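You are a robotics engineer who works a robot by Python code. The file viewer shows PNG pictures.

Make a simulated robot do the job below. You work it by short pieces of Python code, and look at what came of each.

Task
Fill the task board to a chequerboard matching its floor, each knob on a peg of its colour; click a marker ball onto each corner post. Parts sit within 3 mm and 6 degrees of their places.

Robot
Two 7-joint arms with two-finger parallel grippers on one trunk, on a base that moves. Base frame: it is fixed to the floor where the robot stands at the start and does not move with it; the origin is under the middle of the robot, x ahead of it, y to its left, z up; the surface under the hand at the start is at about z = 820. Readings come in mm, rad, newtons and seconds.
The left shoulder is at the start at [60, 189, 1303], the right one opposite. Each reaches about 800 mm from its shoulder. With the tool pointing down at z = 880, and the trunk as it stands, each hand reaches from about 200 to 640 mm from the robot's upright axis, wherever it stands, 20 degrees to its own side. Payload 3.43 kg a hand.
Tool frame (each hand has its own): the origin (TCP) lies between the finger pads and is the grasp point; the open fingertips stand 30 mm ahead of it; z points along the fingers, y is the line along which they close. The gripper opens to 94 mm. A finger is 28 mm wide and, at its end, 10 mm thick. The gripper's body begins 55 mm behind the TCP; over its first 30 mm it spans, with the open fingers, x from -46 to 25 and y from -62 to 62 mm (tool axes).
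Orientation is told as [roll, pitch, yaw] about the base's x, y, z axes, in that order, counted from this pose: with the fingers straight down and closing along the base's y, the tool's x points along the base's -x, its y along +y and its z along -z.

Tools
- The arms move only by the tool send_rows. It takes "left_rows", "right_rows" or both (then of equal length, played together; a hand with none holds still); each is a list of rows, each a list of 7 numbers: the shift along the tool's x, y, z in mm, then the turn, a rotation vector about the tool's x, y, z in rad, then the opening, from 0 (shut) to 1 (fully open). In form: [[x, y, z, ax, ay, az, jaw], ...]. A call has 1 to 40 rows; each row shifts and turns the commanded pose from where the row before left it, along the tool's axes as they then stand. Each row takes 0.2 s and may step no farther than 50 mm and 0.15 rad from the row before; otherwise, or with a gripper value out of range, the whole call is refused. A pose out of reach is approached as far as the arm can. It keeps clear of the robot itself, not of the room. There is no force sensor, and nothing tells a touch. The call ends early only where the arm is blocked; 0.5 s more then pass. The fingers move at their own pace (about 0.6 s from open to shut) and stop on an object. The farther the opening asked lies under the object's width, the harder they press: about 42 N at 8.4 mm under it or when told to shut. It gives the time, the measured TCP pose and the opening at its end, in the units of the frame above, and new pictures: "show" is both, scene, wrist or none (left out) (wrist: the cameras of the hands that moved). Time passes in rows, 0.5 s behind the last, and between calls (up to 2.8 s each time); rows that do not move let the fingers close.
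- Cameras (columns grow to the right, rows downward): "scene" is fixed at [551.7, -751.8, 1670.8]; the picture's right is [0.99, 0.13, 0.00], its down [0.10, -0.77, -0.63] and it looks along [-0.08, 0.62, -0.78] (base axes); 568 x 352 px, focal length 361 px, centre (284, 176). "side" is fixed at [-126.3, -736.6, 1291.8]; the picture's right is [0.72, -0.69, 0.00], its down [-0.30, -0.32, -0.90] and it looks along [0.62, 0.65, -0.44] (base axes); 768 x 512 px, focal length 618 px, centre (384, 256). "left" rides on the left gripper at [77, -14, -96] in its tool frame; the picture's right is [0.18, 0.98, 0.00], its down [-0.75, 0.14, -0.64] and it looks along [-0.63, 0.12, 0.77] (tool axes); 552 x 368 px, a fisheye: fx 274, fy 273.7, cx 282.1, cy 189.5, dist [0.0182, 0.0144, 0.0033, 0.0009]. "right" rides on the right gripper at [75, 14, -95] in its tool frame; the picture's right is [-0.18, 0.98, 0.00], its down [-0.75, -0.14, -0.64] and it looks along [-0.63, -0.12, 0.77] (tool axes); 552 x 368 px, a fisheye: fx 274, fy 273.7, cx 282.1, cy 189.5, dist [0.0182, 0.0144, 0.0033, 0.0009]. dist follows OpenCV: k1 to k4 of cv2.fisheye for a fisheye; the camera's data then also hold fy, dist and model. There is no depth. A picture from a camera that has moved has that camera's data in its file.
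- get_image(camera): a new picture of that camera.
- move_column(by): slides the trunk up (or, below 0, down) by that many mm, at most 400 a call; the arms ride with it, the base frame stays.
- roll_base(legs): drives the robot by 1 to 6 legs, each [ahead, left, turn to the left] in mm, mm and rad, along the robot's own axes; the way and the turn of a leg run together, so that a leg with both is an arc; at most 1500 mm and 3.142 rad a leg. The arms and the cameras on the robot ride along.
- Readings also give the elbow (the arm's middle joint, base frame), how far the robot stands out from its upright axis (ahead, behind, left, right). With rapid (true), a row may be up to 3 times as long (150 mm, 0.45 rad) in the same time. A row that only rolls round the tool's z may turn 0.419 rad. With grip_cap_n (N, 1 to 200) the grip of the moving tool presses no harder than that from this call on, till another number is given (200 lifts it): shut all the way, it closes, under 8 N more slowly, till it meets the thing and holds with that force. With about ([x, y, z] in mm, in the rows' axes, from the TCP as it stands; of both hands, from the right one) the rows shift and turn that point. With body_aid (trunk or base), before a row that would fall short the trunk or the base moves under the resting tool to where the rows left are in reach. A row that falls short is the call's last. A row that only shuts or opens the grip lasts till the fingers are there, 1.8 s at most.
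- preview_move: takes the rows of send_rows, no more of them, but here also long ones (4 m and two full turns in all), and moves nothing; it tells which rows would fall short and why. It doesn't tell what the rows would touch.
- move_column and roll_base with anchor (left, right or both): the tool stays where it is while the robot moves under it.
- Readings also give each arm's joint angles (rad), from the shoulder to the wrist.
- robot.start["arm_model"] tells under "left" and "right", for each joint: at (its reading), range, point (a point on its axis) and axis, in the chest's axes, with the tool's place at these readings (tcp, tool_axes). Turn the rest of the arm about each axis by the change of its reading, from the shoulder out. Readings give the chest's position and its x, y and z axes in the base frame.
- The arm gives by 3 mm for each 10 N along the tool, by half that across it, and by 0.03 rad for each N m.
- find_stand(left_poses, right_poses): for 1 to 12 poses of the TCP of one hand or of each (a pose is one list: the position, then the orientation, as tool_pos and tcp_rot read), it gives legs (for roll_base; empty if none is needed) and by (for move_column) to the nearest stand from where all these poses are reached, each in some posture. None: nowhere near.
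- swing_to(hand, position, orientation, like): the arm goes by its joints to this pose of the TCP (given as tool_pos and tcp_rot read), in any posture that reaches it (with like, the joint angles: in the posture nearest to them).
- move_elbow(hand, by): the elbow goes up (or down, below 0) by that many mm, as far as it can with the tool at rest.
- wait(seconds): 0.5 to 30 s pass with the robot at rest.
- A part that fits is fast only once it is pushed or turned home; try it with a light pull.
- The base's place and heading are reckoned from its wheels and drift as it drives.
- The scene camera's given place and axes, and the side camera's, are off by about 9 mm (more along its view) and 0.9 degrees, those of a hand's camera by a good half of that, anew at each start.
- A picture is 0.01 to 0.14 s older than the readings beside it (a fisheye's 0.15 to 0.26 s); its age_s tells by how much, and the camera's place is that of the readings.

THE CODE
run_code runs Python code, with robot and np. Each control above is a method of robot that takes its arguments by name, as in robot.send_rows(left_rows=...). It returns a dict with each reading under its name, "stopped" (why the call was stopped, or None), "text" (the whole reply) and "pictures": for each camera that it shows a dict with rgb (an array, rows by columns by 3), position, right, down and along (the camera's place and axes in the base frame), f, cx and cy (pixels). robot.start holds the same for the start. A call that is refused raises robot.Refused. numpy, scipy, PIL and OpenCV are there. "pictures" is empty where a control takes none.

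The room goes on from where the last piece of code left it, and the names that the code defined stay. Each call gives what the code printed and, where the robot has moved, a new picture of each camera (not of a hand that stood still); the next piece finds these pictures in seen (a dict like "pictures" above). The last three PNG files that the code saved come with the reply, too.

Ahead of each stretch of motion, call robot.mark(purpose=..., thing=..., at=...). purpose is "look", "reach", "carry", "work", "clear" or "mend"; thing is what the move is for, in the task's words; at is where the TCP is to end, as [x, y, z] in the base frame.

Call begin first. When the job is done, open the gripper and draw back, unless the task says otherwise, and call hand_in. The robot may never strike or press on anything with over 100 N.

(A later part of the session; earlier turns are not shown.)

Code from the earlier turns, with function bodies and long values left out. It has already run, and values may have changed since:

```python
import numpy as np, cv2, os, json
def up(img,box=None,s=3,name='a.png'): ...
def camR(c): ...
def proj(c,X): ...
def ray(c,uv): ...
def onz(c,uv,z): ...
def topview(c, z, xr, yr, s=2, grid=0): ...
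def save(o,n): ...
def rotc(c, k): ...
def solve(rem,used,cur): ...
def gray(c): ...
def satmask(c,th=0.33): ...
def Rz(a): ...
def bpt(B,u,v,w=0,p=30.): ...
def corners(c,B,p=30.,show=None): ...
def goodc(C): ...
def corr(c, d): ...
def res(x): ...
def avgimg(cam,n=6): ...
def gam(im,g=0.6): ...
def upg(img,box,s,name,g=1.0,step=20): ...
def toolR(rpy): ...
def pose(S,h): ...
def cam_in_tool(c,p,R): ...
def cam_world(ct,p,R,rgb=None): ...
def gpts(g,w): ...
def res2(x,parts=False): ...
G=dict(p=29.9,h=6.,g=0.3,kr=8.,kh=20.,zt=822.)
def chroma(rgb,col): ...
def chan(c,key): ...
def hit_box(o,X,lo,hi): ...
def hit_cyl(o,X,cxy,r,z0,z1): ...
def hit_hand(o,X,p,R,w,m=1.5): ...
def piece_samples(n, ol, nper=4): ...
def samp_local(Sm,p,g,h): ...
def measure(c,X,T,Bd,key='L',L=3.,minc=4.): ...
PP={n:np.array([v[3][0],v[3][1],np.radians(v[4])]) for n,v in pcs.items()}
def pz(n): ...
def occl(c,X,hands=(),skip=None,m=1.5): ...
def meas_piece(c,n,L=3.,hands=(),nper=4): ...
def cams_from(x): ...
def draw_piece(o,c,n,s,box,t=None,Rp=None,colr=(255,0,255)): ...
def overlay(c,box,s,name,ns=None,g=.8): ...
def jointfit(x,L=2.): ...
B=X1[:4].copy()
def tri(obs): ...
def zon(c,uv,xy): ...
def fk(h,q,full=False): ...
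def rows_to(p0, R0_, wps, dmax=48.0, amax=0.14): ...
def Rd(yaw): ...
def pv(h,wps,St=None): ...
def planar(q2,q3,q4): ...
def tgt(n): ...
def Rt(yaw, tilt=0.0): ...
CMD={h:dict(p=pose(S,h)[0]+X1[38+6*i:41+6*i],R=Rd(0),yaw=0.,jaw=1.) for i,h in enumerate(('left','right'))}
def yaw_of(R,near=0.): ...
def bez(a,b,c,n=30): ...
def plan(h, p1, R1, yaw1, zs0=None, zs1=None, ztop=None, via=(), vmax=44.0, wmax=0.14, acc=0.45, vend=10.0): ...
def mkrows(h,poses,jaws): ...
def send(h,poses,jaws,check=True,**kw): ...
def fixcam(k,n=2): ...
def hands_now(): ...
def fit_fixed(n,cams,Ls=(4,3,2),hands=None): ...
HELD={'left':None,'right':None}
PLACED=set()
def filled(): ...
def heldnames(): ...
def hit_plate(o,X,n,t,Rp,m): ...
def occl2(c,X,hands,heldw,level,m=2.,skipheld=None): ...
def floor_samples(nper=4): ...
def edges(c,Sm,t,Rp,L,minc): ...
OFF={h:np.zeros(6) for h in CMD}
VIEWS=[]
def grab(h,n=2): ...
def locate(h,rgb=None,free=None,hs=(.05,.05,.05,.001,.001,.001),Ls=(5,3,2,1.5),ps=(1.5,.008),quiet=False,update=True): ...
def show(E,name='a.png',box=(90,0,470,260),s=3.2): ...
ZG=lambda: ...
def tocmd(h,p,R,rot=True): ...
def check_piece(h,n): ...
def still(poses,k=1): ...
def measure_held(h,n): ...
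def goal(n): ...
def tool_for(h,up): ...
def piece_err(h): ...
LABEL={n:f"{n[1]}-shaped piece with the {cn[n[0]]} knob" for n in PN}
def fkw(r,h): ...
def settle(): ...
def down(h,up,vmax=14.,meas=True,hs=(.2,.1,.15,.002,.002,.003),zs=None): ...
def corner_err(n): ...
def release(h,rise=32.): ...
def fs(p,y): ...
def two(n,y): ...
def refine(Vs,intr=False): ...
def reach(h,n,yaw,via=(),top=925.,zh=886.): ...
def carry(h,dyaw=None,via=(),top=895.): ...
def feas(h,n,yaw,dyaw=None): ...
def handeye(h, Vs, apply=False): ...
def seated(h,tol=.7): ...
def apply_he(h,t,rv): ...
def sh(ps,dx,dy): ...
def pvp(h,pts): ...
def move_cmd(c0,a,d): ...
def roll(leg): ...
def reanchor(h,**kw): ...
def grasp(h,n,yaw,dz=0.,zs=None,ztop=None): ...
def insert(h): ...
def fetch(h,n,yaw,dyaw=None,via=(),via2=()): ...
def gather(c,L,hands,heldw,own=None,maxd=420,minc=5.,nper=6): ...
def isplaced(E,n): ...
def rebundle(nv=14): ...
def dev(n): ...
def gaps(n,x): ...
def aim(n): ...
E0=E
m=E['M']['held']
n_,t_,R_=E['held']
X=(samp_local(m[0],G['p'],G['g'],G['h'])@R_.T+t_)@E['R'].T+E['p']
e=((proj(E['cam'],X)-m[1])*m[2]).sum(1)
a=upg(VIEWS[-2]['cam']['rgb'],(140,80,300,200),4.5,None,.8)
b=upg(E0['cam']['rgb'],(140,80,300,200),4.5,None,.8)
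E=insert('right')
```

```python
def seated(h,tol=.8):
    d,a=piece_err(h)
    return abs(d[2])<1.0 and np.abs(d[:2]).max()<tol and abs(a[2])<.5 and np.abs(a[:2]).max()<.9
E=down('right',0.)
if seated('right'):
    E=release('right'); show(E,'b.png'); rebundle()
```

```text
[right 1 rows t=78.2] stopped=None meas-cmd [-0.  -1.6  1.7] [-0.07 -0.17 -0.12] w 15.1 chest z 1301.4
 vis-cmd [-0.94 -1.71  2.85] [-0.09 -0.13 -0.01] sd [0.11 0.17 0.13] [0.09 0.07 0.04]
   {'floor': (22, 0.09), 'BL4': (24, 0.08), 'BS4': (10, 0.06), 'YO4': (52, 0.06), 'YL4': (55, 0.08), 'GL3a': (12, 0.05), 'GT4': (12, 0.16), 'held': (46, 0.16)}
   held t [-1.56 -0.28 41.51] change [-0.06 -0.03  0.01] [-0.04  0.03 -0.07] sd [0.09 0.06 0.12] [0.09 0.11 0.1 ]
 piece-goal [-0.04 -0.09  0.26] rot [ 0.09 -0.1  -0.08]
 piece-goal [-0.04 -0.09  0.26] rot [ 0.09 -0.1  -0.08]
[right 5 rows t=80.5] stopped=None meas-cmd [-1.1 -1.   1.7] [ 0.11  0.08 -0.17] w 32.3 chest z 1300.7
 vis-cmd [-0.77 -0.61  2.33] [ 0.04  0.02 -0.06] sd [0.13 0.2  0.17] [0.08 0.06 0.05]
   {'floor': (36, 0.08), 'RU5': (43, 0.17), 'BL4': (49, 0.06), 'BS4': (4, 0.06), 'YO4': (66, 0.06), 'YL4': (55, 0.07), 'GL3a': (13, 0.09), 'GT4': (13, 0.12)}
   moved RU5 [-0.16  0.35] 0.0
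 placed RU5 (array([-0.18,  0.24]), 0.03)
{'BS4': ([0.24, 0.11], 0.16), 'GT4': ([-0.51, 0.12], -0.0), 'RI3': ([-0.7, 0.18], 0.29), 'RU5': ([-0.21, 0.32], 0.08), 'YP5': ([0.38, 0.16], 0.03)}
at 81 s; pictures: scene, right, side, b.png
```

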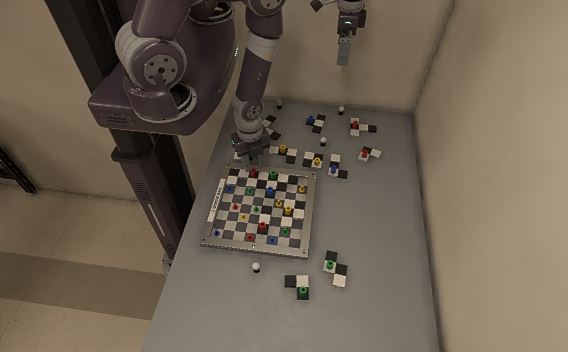

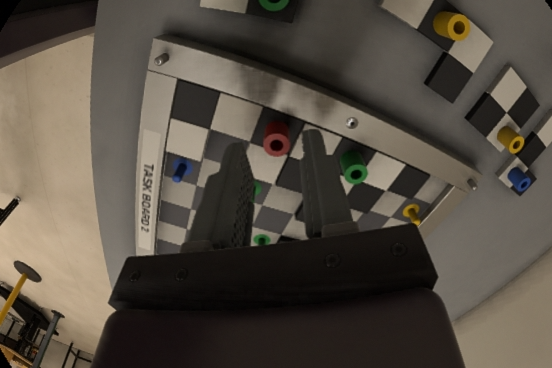

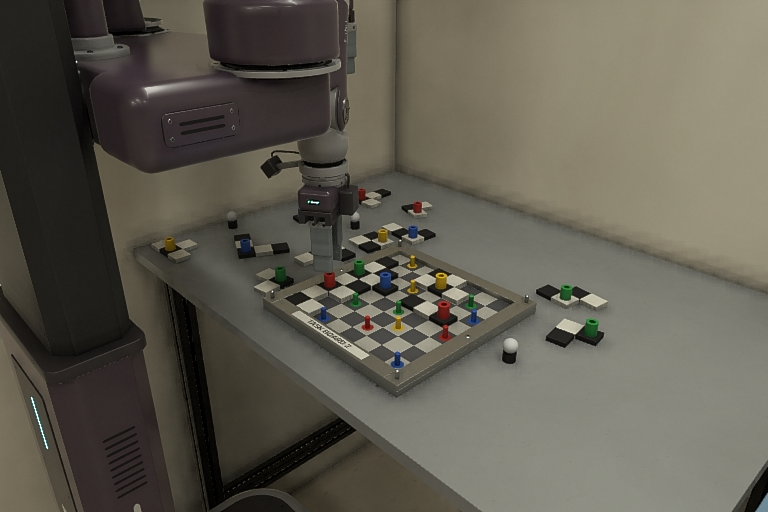

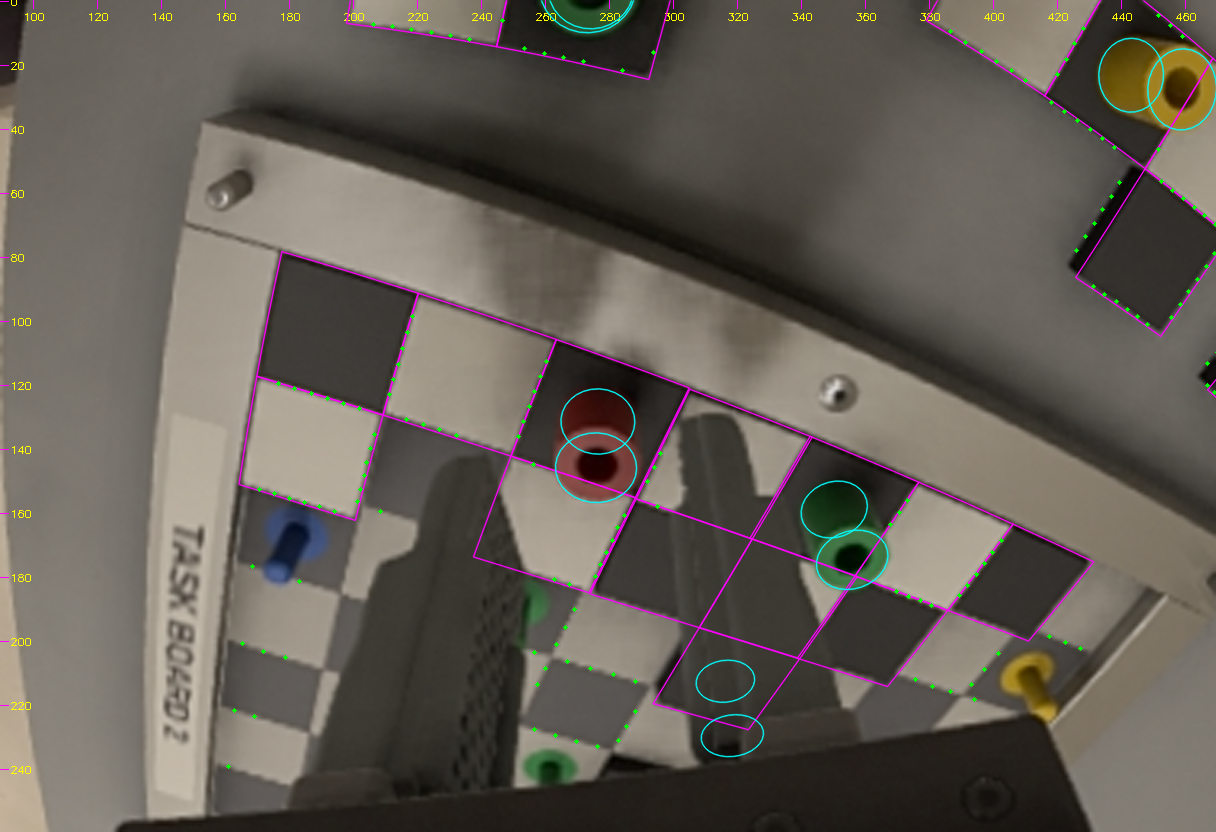

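```python
h='right'; n='RL3'
print(pvp(h,[((*(PP[n][:2]-OFF[h][:2]),900),-56),((*(PP[n][:2]-OFF[h][:2]),857),-56)]))
reach(h,n,-56); E=grasp(h,n,-56); show(E,'c.png'); aim(n)
ROLL=np.array([-126.,-83.,0])
pw,Rw=tool_for(h,42.)
robot.mark(purpose='carry',thing=LABEL[n],at=[float(v) for v in tool_for(h,0)[0]])
p,R=tocmd(h,pw-ROLL,Rw)
send(h,plan(h,p,R,yaw_of(R,53),zs0=888,ztop=935),0.);
```

```text
(4, 'every row is in reach')
[right 12 rows t=84.2] stopped=None meas-cmd [ 1.1 -1.4  0.9] [ 0.03 -0.06 -0.26] w 32.3 chest z 1305.9
 vis-cmd [-0.81 -0.15  2.3 ] [ 0.07 -0.05 -0.09] sd [0.28 0.27 0.23] [0.04 0.06 0.05]
   {'floor': (69, 0.12), 'RL3': (35, 0.09), 'BL4': (67, 0.16), 'BS4': (7, 0.15), 'YO4': (64, 0.15), 'YL4': (19, 0.06), 'YP5': (56, 0.11), 'GT4': (12, 0.23)}
   moved RL3 [0.68 0.17] 0.45
 knob in tool [-0.64  0.35 66.18]
[right 5 rows t=86.3] stopped=None meas-cmd [ 0.7 -1.4  1.3] [ 0.04  0.   -0.3 ] w 15.7 chest z 1302.7
 vis-cmd [-0.38 -1.43  2.04] [ 0.11  0.06 -0.1 ] sd [0.29 0.3  0.2 ] [0.05 0.06 0.07]
   {'floor': (48, 0.12), 'RL3': (27, 0.06), 'BL4': (72, 0.14), 'YO4': (64, 0.16), 'YP5': (54, 0.14)}
   moved RL3 [-0.31 -0.02] -0.2
 held [ 1.39  0.13 39.73] tilt [ 0.09 -0.07]
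 aim RL3 [ 0.02 -0.  ] -0.08 least gap 0.85
[right 18 rows t=90.8] stopped=None meas-cmd [-0.9 -0.6 -0.6] [ 0.03  0.28 -0.07] w 15.7 chest z 1304.9
at 91 s; pictures: scene, right, side, c.png
```

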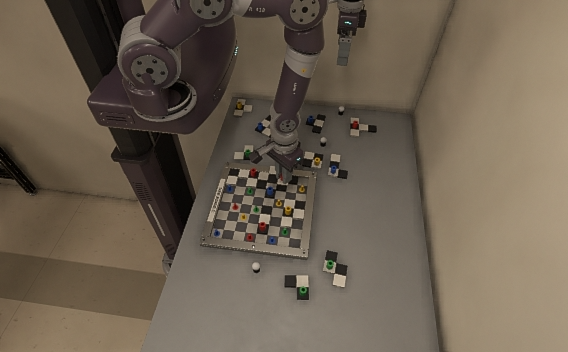

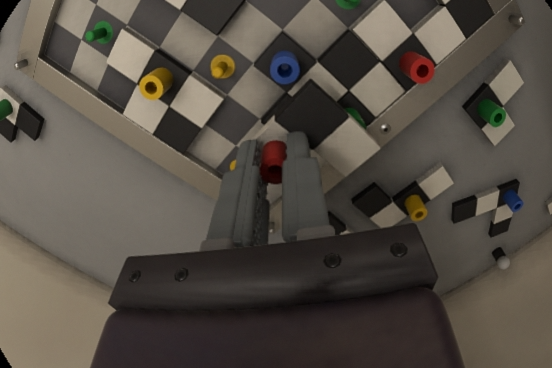

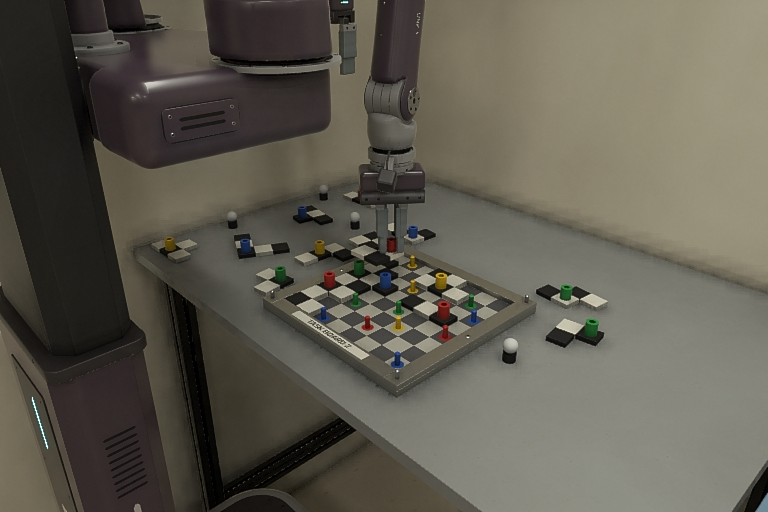

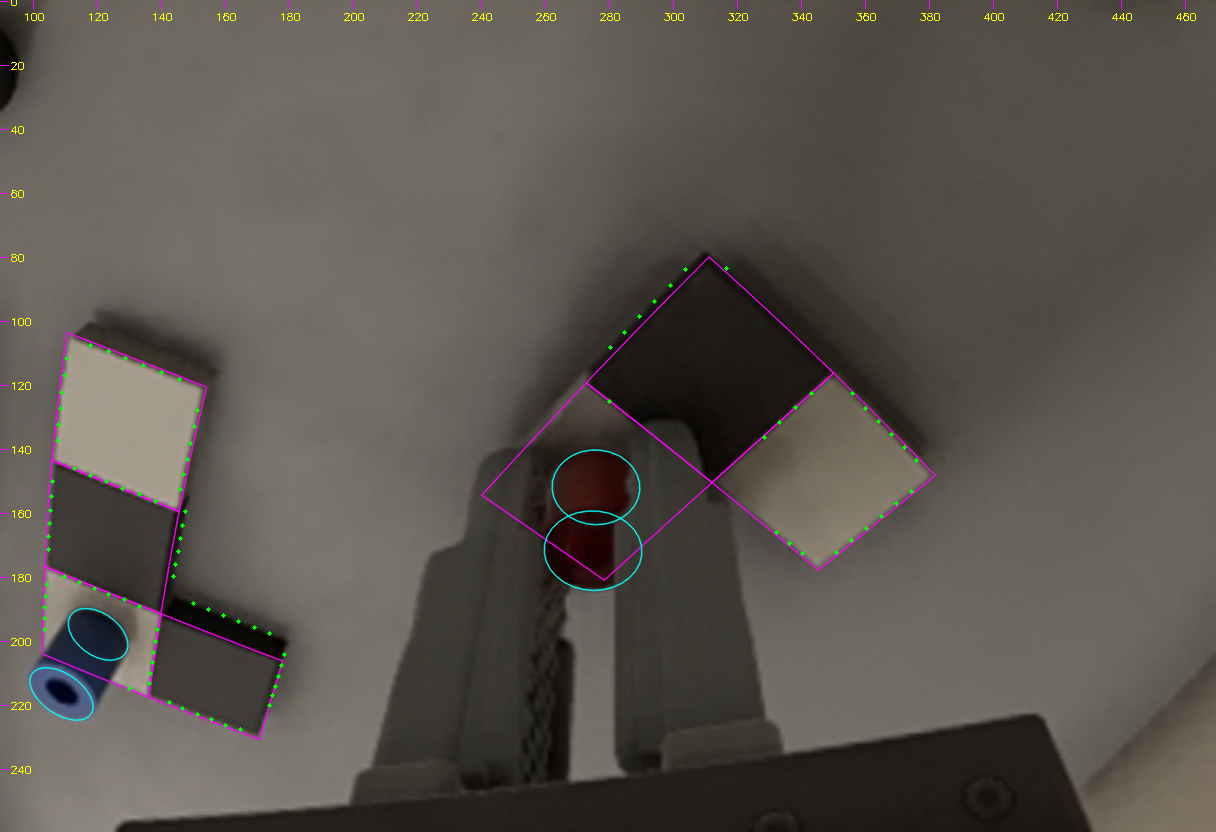

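```python
h='left'; n='RT5'
E=locate(h,ps=(3,.008),Ls=(4,3,2,1.5))
print(pvp(h,[((*(PP[n][:2]-OFF[h][:2]),900),-35),((*(PP[n][:2]-OFF[h][:2]),857),-35)]))
E=reach(h,n,-35,top=950,zh=890); show(E,'a.png');
```

```text
vis-cmd [-0.97 -0.24 -2.18] [-0.14 -0.02 -0.06] sd [1.88 1.9  1.27] [0.35 0.35 0.34]
   {'BT4': (54, 0.12)}
(3, 'every row is in reach')
[left 9 rows t=93.6] stopped=None meas-cmd [-0.9 -2.1 -1.3] [0.12 0.15 0.05] w 32.1 chest z 1304.8
 vis-cmd [-4.14 -1.13 -0.55] [-0.07 -0.18  0.26] sd [0.71 0.47 0.32] [0.09 0.17 0.18]
   {'RT5': (49, 0.09), 'BL4': (62, 0.09), 'YO4': (38, 0.16)}
   moved RT5 [-0.06 -0.15] 0.15
 knob in tool [-2.02  2.2  71.83]
at 94 s; pictures: scene, left, side, a.png
```

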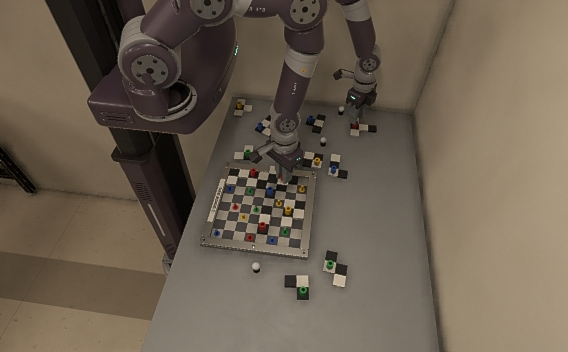

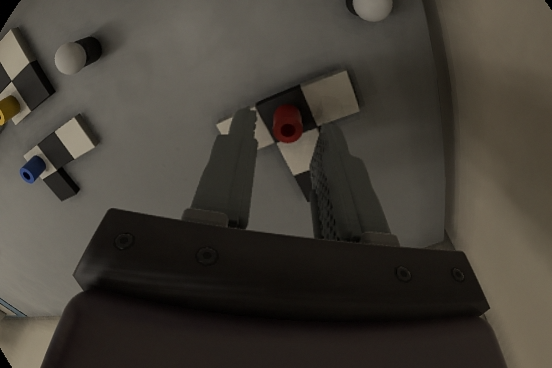

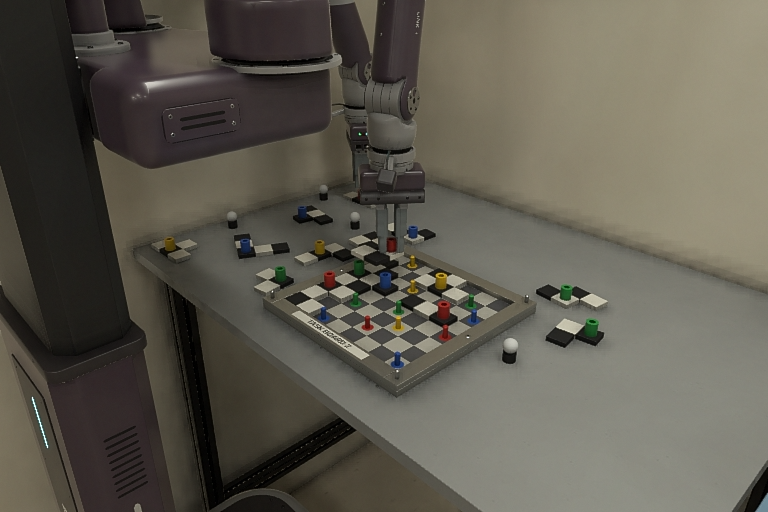

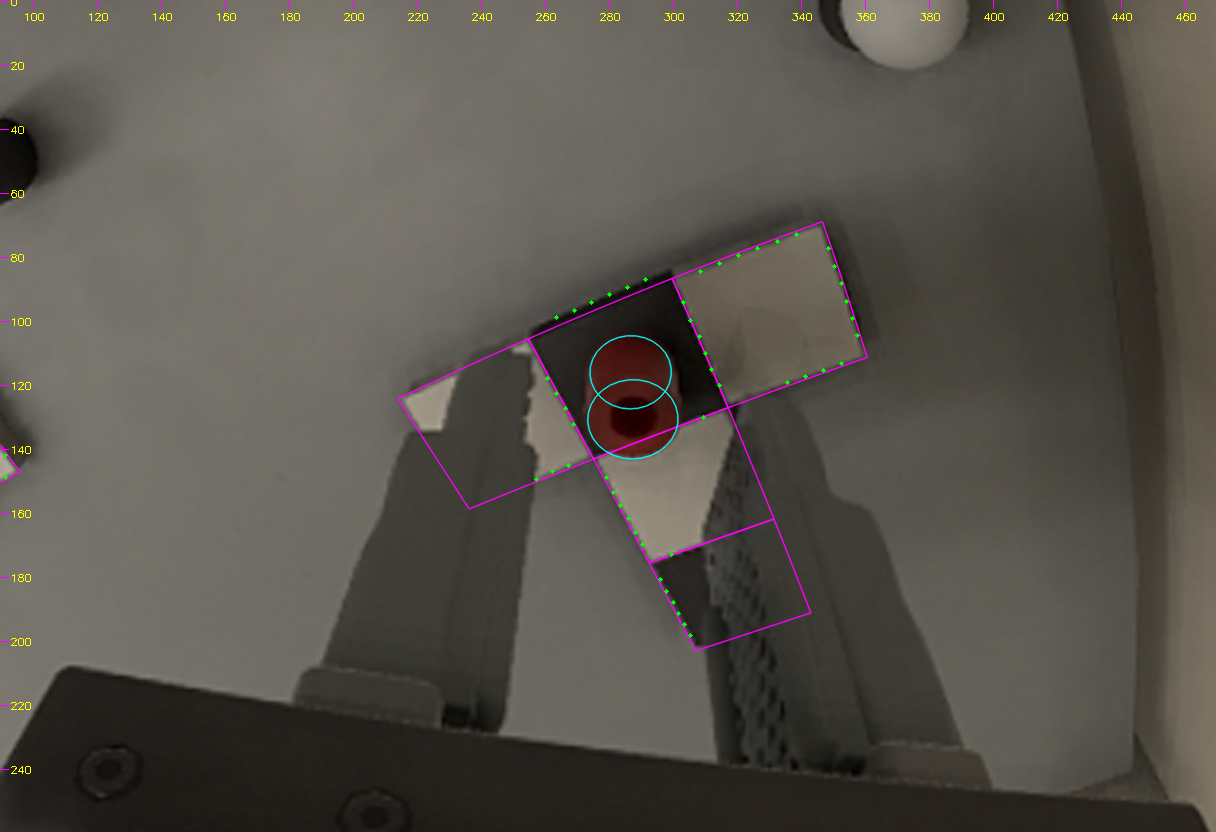

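```python
E=grasp(h,n,-35); show(E,'a.png'); aim(n)
robot.mark(purpose='carry',thing=LABEL[n],at=[float(v) for v in tool_for(h,0)[0]])
c=CMD[h]
send(h,plan(h,c['p']+[-25,-15,65],Rt(-30),-30,zs0=890,ztop=925),0.)
robot.mark(purpose='carry',thing=LABEL['RL3']+' and '+LABEL['RT5'],at=[float(v) for v in tool_for('right',0)[0]])
roll([-126.,-83.,0.])
E=reanchor('right',hs=(.3,.15,.3,.004,.004,.004)); piece_err('right'); show(E,'b.png');
```

```text
[left 5 rows t=95.7] stopped=None meas-cmd [-0.3 -0.6  0.9] [0.14 0.23 0.03] w 15.3 chest z 1304.8
 vis-cmd [-3.31 -0.3   1.17] [-0.04  0.03  0.37] sd [0.73 0.53 0.25] [0.09 0.23 0.2 ]
   {'RT5': (28, 0.1), 'BL4': (54, 0.09), 'YO4': (7, 0.15)}
   moved RT5 [-0.05  1.44] -0.5
 held [ 0.92  0.07 41.72] tilt [ 0.2 -0.1]
 aim RT5 [-0.09  0.07] 0.3 least gap 0.62
[left 5 rows t=97.9] stopped=None meas-cmd [-0.   1.2 -1. ] [0.19 0.22 0.21] w 15.3 chest z 1304.8
None 99.9 [51.2, -88.9, 0.008] [54.6, -84.5, 1304.5]
left meas-cmd [ 1.5  2.4 -0.3]
right meas-cmd [ 0.4  1.2 -0.7]
 vis-cmd [0.19 0.88 0.54] [-0.13  0.29 -0.26] sd [0.07 0.1  0.14] [0.06 0.06 0.02]
   {'floor': (122, 0.07), 'RU5': (44, 0.07), 'RI3': (24, 0.1), 'YP5': (31, 0.13), 'GL3a': (6, 0.12), 'GS4': (62, 0.07), 'GL3b': (50, 0.08), 'held': (22, 0.22)}
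   held t [ 1.48  0.41 39.56] change [ 0.09  0.28 -0.18] [ 0.14  0.05 -0.35] sd [0.17 0.1  0.23] [0.2  0.21 0.18]
 drift [ 0.6  2.3 -1.5] -0.16
 piece-goal [-0.24 -0.74 40.69] rot [-0.36  0.15  0.42]
at 100 s; pictures: scene, right, left, side, a.png, b.png
```

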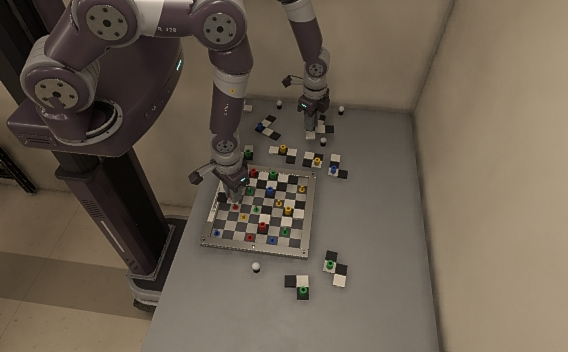

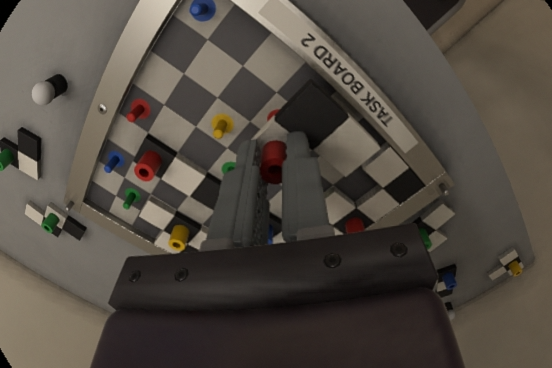

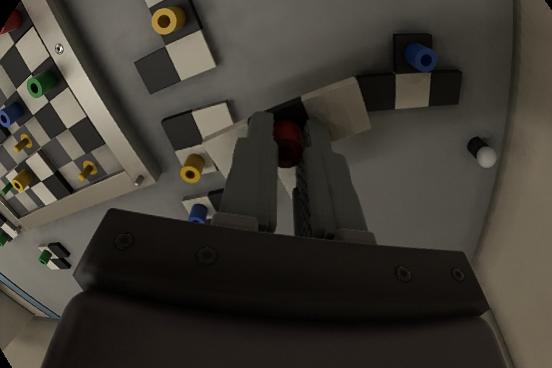

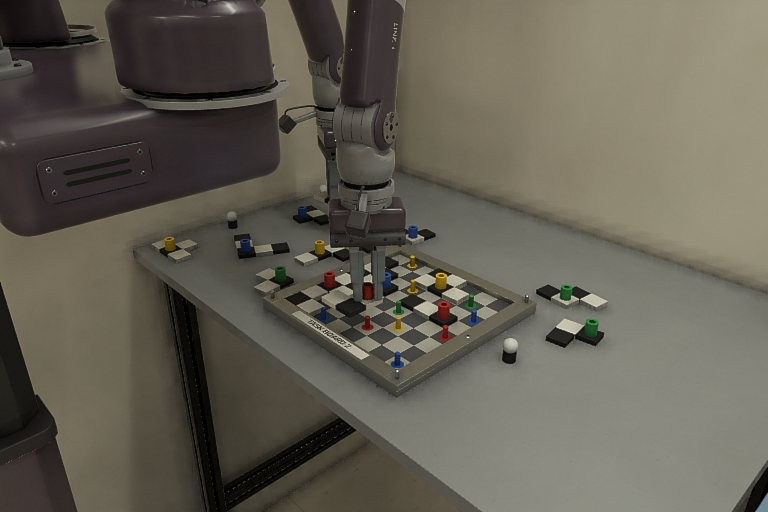

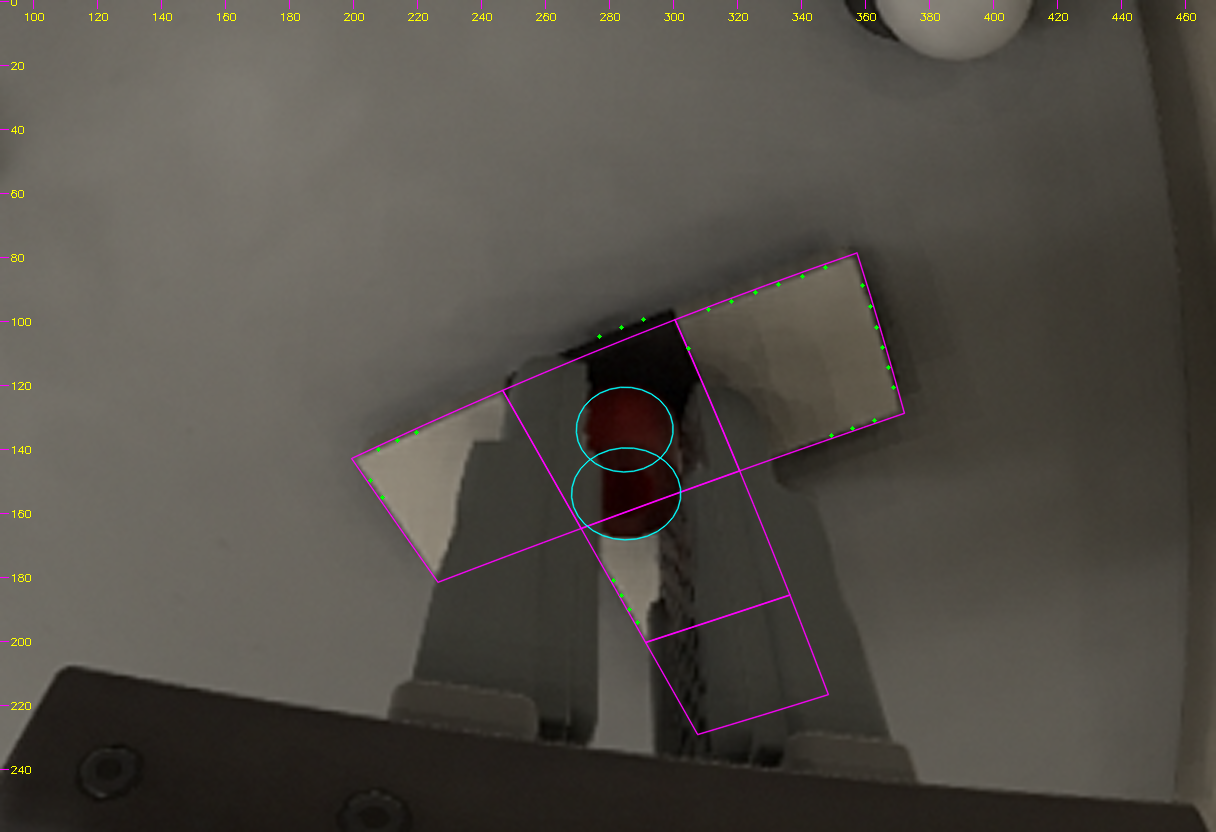

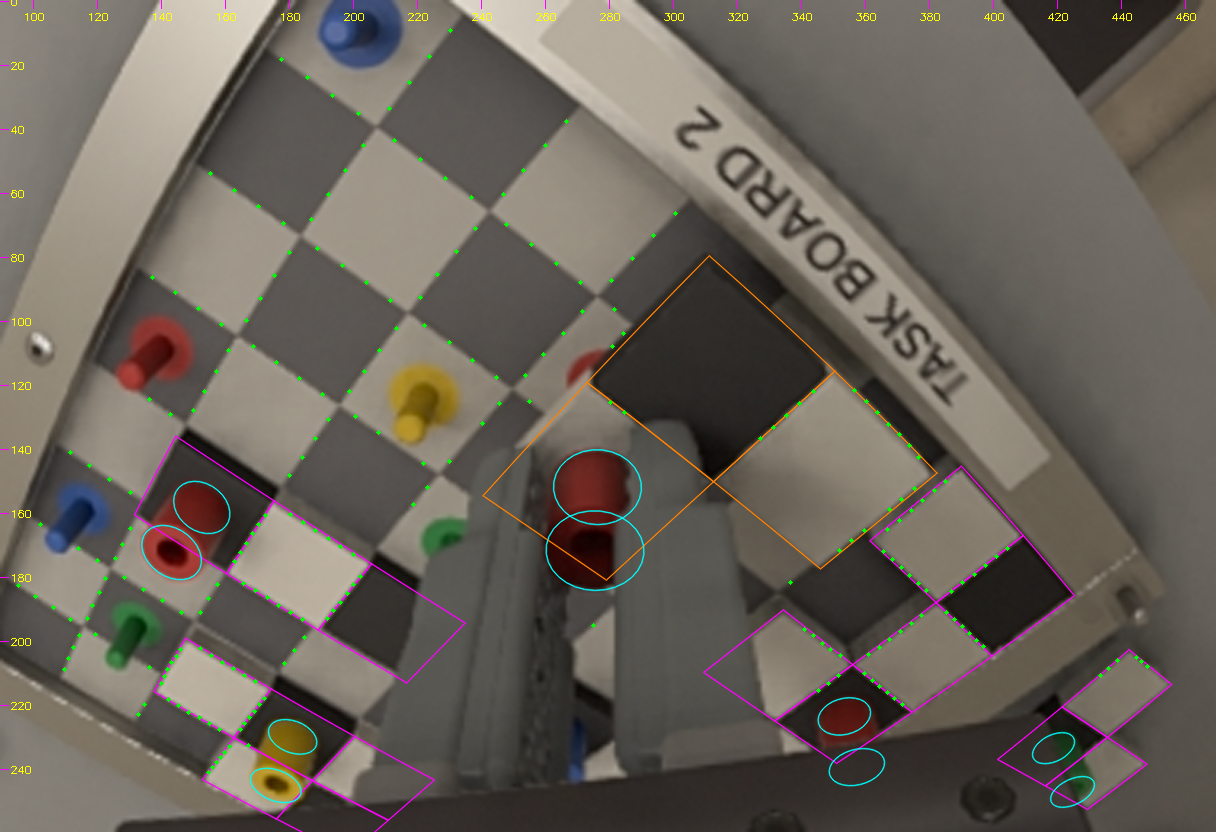

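```python
_g3=gather
def gather(c,L,hands,heldw,own=None,maxd=420,minc=5.,nper=6):
    M=_g3(c,L,hands,heldw,own,maxd,minc,nper)
    if 'held' in M:
        s=M['held'][0][:,9]!=3
        if s.sum()>=3: M['held']=tuple(a[s] for a in M['held'])
        else: del M['held']
    return M
Eg=[V for V in VIEWS if V['h']=='right' and 'RL3' in V['PP'] and V['w']<17 and 'held' not in V][-1]
HELD['right'].update(t=(np.r_[Eg['PP']['RL3'][:2],G['zt']]-Eg['p'])@Eg['R'],R=Eg['R'].T@Rz(Eg['PP']['RL3'][2]))
E=locate('right',hs=(.3,.1,.3,.004,.004,.004),Ls=(2,1.5)); piece_err('right')
robot.mark(purpose='carry',thing=LABEL['RL3'],at=[float(v) for v in tool_for('right',0)[0]])
def insert(h):
    E=down(h,10.3,zs=20,vmax=16); d,a=piece_err(h)
    if d[2]>13 or np.abs(d[:2]).max()>1.1 or abs(a[2])>.8: show(E); raise RuntimeError('check at peg')
    E=down(h,-.1,zs=8.8); show(E,'a.png')
    if not seated(h): raise RuntimeError('not seated')
    E=release(h); show(E,'b.png'); rebundle(); return E
E=insert('right')
```

```text
vis-cmd [-0.37 -1.43  0.54] [-0.13  0.28 -0.1 ] sd [0.07 0.1  0.14] [0.06 0.06 0.02]
   {'floor': (122, 0.07), 'RU5': (44, 0.07), 'RI3': (24, 0.1), 'YP5': (31, 0.13), 'GL3a': (6, 0.12), 'GS4': (62, 0.07), 'GL3b': (50, 0.08), 'held': (14, 0.06)}
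   held t [ 1.32  0.12 39.77] change [-0.08 -0.01  0.04] [ 0.05  0.02 -0.06] sd [0.17 0.09 0.23] [0.2  0.21 0.18]
 piece-goal [ 0.09 -0.78 40.47] rot [-0.29  0.2   0.12]
[right 5 rows t=101.7] stopped=None meas-cmd [-2.5 -0.9  0.8] [0.27 0.14 0.04] w 15.7 chest z 1304.5
 vis-cmd [-0.91 -1.69  1.25] [0.05 0.22 0.01] sd [0.06 0.07 0.12] [0.06 0.05 0.02]
   {'floor': (117, 0.08), 'RU5': (24, 0.06), 'RI3': (24, 0.12), 'YP5': (23, 0.13), 'GS4': (61, 0.09), 'GL3b': (29, 0.08), 'held': (16, 0.06)}
   held t [ 1.29  0.13 39.75] change [-0.03  0.01 -0.02] [-0.01  0.   -0.01] sd [0.13 0.07 0.13] [0.11 0.11 0.13]
 piece-goal [-0.48 -0.11 11.03] rot [ 0.19 -0.05  0.13]
 piece-goal [-0.48 -0.11 11.03] rot [ 0.19 -0.05  0.13]
[right 3 rows t=103.2] stopped=None meas-cmd [-2.  -1.1 -0.5] [-0.14 -0.04  0.05] w 15.7 chest z 1304.5
 vis-cmd [-0.74 -1.71  1.94] [-0.21  0.1   0.16] sd [0.06 0.07 0.12] [0.06 0.05 0.02]
   {'floor': (109, 0.08), 'RU5': (16, 0.07), 'RI3': (24, 0.16), 'YP5': (14, 0.24), 'GS4': (61, 0.06), 'GL3b': (22, 0.06), 'held': (16, 0.04)}
   held t [ 1.28  0.09 39.75] change [-0.01 -0.04  0.  ] [-0.   -0.    0.02] sd [0.13 0.07 0.13] [0.11 0.11 0.13]
 piece-goal [ 0.3  -0.23  0.6 ] rot [-0.26 -0.12  0.13]
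 piece-goal [ 0.3  -0.23  0.6 ] rot [-0.26 -0.12  0.13]
[right 5 rows t=105.4] stopped=None meas-cmd [-1.5 -0.5 -0.2] [-0.14 -0.04  0.05] w 31.5 chest z 1304.5
 vis-cmd [-1.08 -1.37 -0.26] [-0.19  0.15  0.15] sd [0.06 0.1  0.13] [0.06 0.05 0.02]
   {'floor': (123, 0.09), 'RL3': (24, 0.11), 'RU5': (28, 0.11), 'RI3': (16, 0.15), 'YP5': (31, 0.13), 'GS4': (62, 0.06), 'GL3b': (47, 0.06)}
   moved RL3 [-0.03 -0.31] -0.34
 placed RL3 (array([ 0.29, -0.54]), -0.29)
{'BS4': ([0.23, 0.1], 0.15), 'GT4': ([-0.54, 0.09], -0.03), 'RI3': ([-0.53, 0.17], 0.26), 'RL3': ([0.29, -0.61], -0.33), 'RU5': ([-0.22, 0.45], 0.09), 'YP5': ([0.39, 0.1], 0.08)}
at 106 s; pictures: scene, right, side, a.png, b.png
```

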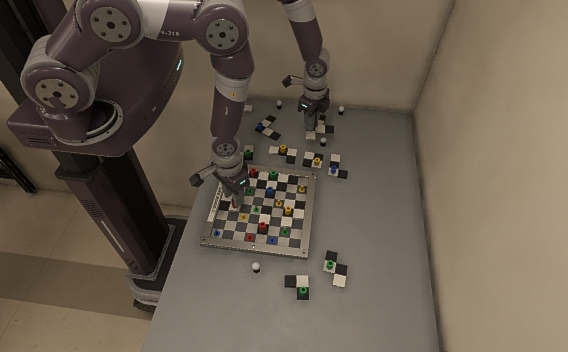

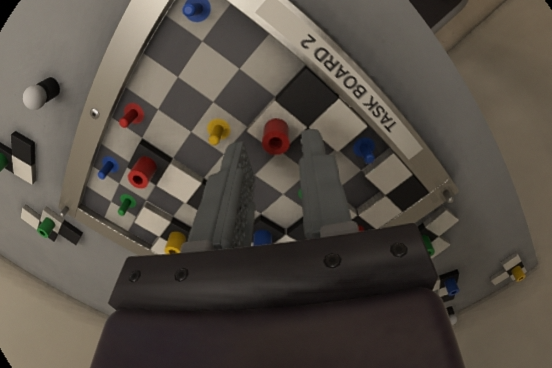

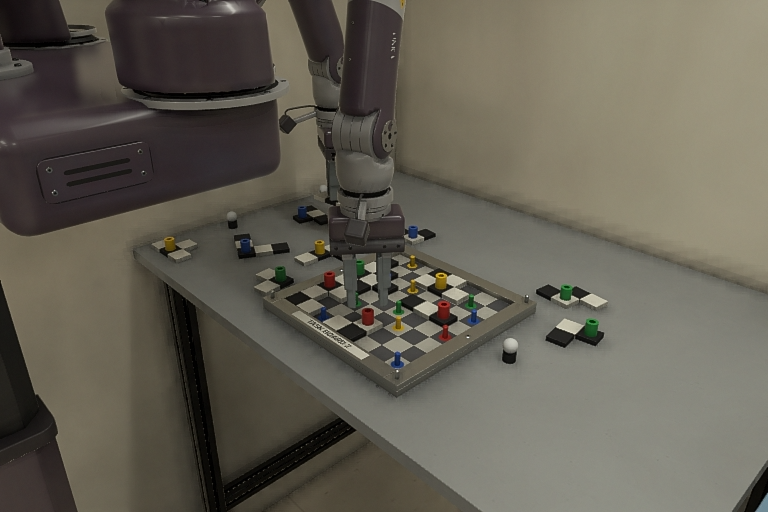

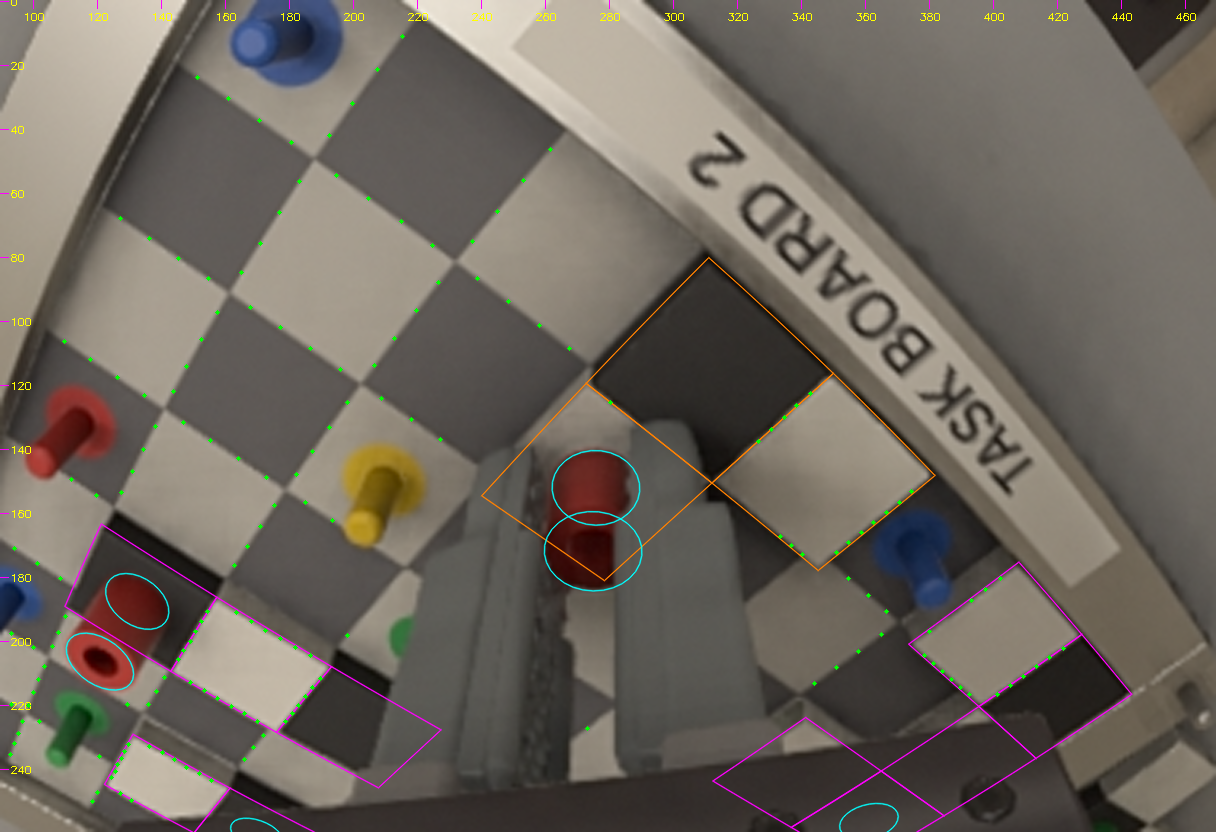

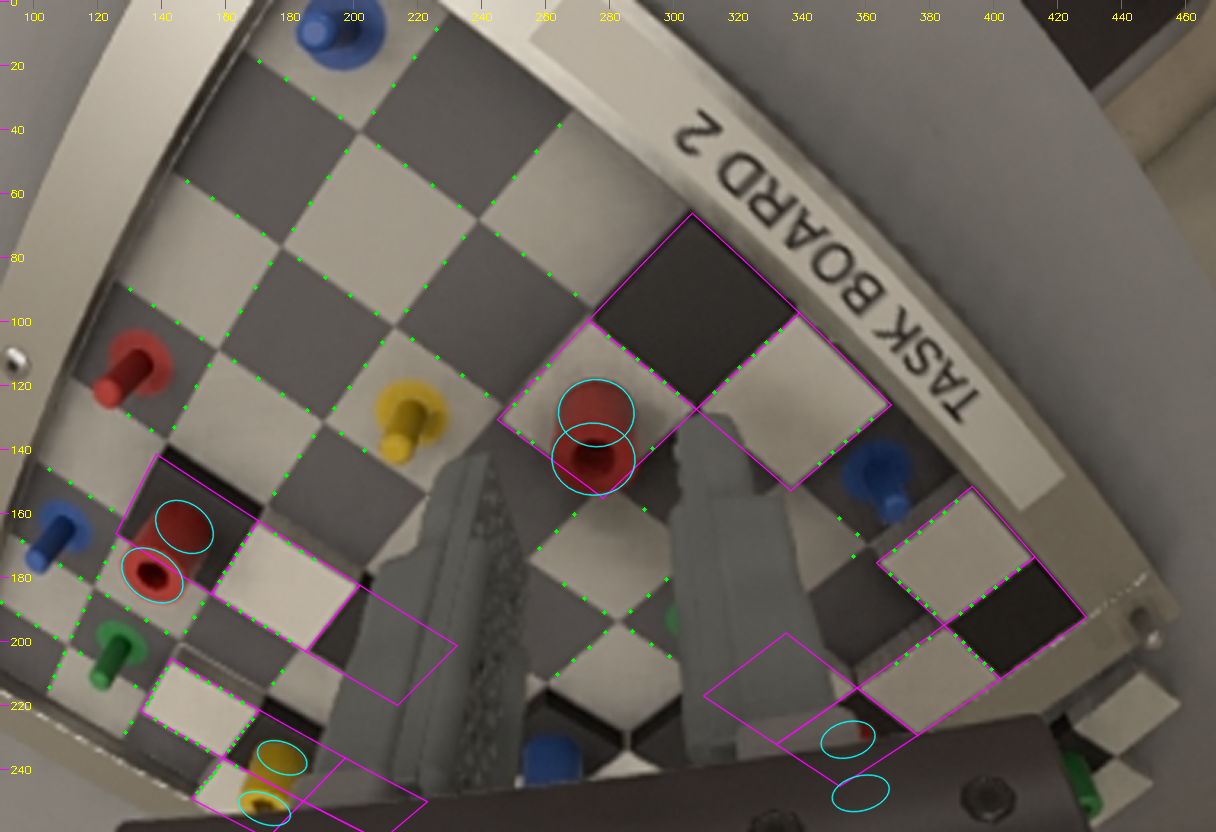

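```python
def keep_placed(c,n,Sm,q):
    k=Sm[:,9]; Rp=Rz(q[2]); t=np.r_[q[:2],B[2]]
    X=samp_local(Sm,G['p'],G['g'],G['h'])@Rp.T+t; T=np.c_[Sm[:,5:7],np.zeros(len(Sm))]@Rp.T
    u=proj(c,X); a=proj(c,X+T)-u; a/=np.linalg.norm(a,axis=1,keepdims=True); b=proj(c,X-[0,0,7])-u
    wd=np.abs(a[:,0]*b[:,1]-a[:,1]*b[:,0])
    return (k==0)|(k==1)|((k==3)&(wd>3.2))
_g4=gather
def gather(c,L,hands,heldw,own=None,maxd=420,minc=5.,nper=6):
    M=_g4(c,L,hands,heldw,own,maxd,minc,nper)
    for n in list(M):
        if n in PLACED:
            s=keep_placed(c,n,M[n][0],PP[n])
            if s.sum()>=4: M[n]=tuple(a[s] for a in M[n])
            else: del M[n]
    return M
for V in VIEWS:
    for n in list(V['PP']):
        if isplaced(V,n) and n in V['M']:
            s=keep_placed(V['cam'],n,V['M'][n][0],V['PP'][n]); V['M'][n]=tuple(a[s] for a in V['M'][n])
rebundle(); aim('GL3b')
E=fetch('right','GL3b',38)
E=insert('right')
```

```text
{'BS4': ([0.27, 0.11], 0.2), 'GT4': ([-0.54, 0.1], -0.03), 'RI3': ([-0.49, 0.16], 0.28), 'RL3': ([0.3, -0.55], -0.25), 'RU5': ([-0.21, 0.48], 0.12), 'YP5': ([0.38, 0.15], 0.06)}
 aim GL3b [-0.    0.01] -0.08 least gap 0.69
GL3b 38 every row is in reach
[right 11 rows t=109.1] stopped=None meas-cmd [-1.7 -1.5 -1.9] [-0.11  0.14 -0.09] w 31.5 chest z 1305.1
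 vis-cmd [-1.35 -0.8  -0.72] [-0.06  0.19 -0.08] sd [0.21 0.19 0.24] [0.05 0.09 0.05]
   {'floor': (67, 0.07), 'YP5': (52, 0.15), 'GS4': (14, 0.08), 'GL3b': (37, 0.07)}
   moved GL3b [0.05 0.23] 0.0
 knob in tool [ 0.01 -0.61 65.73]
[right 5 rows t=111.3] stopped=None meas-cmd [-1.5 -2.1 -1.5] [ 0.05  0.13 -0.55] w 15.1 chest z 1305.1
 vis-cmd [-1.52 -1.18 -1.12] [ 0.04  0.22 -0.3 ] sd [0.21 0.3  0.33] [0.07 0.13 0.06]
   {'floor': (46, 0.07), 'YP5': (45, 0.12), 'GL3b': (32, 0.07)}
   moved GL3b [0.27 0.06] 0.32
 held [-0.59  0.01 39.61] tilt [-0.04  0.1 ]
[right 16 rows t=115.4] stopped=None meas-cmd [-0.6 -0.2 -0.7] [ 0.51  0.29 -0.02] w 15.1 chest z 1305.3
 vis-cmd [-0.56  0.4   1.01] [0.28 0.31 0.04] sd [0.11 0.14 0.15] [0.11 0.07 0.03]
   {'floor': (95, 0.09), 'RL3': (9, 0.13), 'RI3': (18, 0.17), 'YP5': (43, 0.11), 'GS4': (12, 0.06), 'held': (14, 0.14)}
   held t [-0.79 -0.14 39.64] change [-0.2  -0.15  0.04] [ 0.02 -0.01 -0.08] sd [0.19 0.08 0.25] [0.17 0.17 0.19]
 piece-goal [ 0.87  1.5  25.09] rot [0.22 0.11 0.42]
[right 4 rows t=117.0] stopped=None meas-cmd [-0.3 -0.7 -0.9] [ 0.04  0.33 -0.06] w 15.1 chest z 1305.3
 vis-cmd [-1.14  0.41  0.34] [ 0.07  0.39 -0.03] sd [0.09 0.1  0.15] [0.1  0.06 0.03]
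   {'floor': (91, 0.09), 'RL3': (9, 0.13), 'RI3': (18, 0.18), 'YP5': (29, 0.18), 'GS4': (7, 0.09), 'held': (20, 0.18)}
   held t [-0.77 -0.25 39.6 ] change [ 0.02 -0.1  -0.05] [-0.03  0.   -0.05] sd [0.13 0.06 0.14] [0.11 0.11 0.14]
 piece-goal [-0.73 -0.17  9.67] rot [-0.19  0.05 -0.02]
 piece-goal [-0.73 -0.17  9.67] rot [-0.19  0.05 -0.02]
[right 3 rows t=118.4] stopped=None meas-cmd [-2.1 -0.5  1.2] [-0.03  0.05 -0.02] w 15.1 chest z 1305.3
 vis-cmd [-1.65 -0.26  1.03] [ 0.    0.1  -0.05] sd [0.09 0.1  0.19] [0.1  0.07 0.03]
   {'floor': (90, 0.1), 'RL3': (9, 0.15), 'RI3': (18, 0.17), 'YP5': (22, 0.19), 'held': (12, 0.09)}
   held t [-0.75 -0.31 39.63] change [ 0.03 -0.06  0.04] [0.01 0.01 0.02] sd [0.13 0.07 0.13] [0.11 0.11 0.15]
 piece-goal [-0.38 -0.73  0.56] rot [-0.06 -0.28 -0.03]
 piece-goal [-0.38 -0.73  0.56] rot [-0.06 -0.28 -0.03]
[right 5 rows t=120.5] stopped=None meas-cmd [-1.  -1.3 -0.8] [-0.03  0.05 -0.02] w 32.3 chest z 1305.3
 vis-cmd [-0.32 -1.32 -0.19] [-0.09  0.08 -0.04] sd [0.11 0.14 0.14] [0.11 0.06 0.03]
   {'floor': (96, 0.07), 'RL3': (8, 0.11), 'RI3': (18, 0.15), 'YP5': (45, 0.14), 'GS4': (19, 0.09), 'GL3b': (11, 0.08)}
   moved GL3b [ 0.53 -0.07] 0.07
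 placed GL3b (array([ 0.16, -0.79]), -0.04)
{'BS4': ([0.3, 0.09], 0.25), 'GL3b': ([0.25, -0.79], 0.01), 'GT4': ([-0.54, 0.11], -0.04), 'RI3': ([-0.46, 0.1], 0.29), 'RL3': ([0.26, -0.63], -0.35), 'RU5': ([-0.21, 0.48], 0.12), 'YP5': ([0.44, 0.23], 0.01)}
at 121 s; pictures: scene, right, side, c.png, a.png, b.png
```

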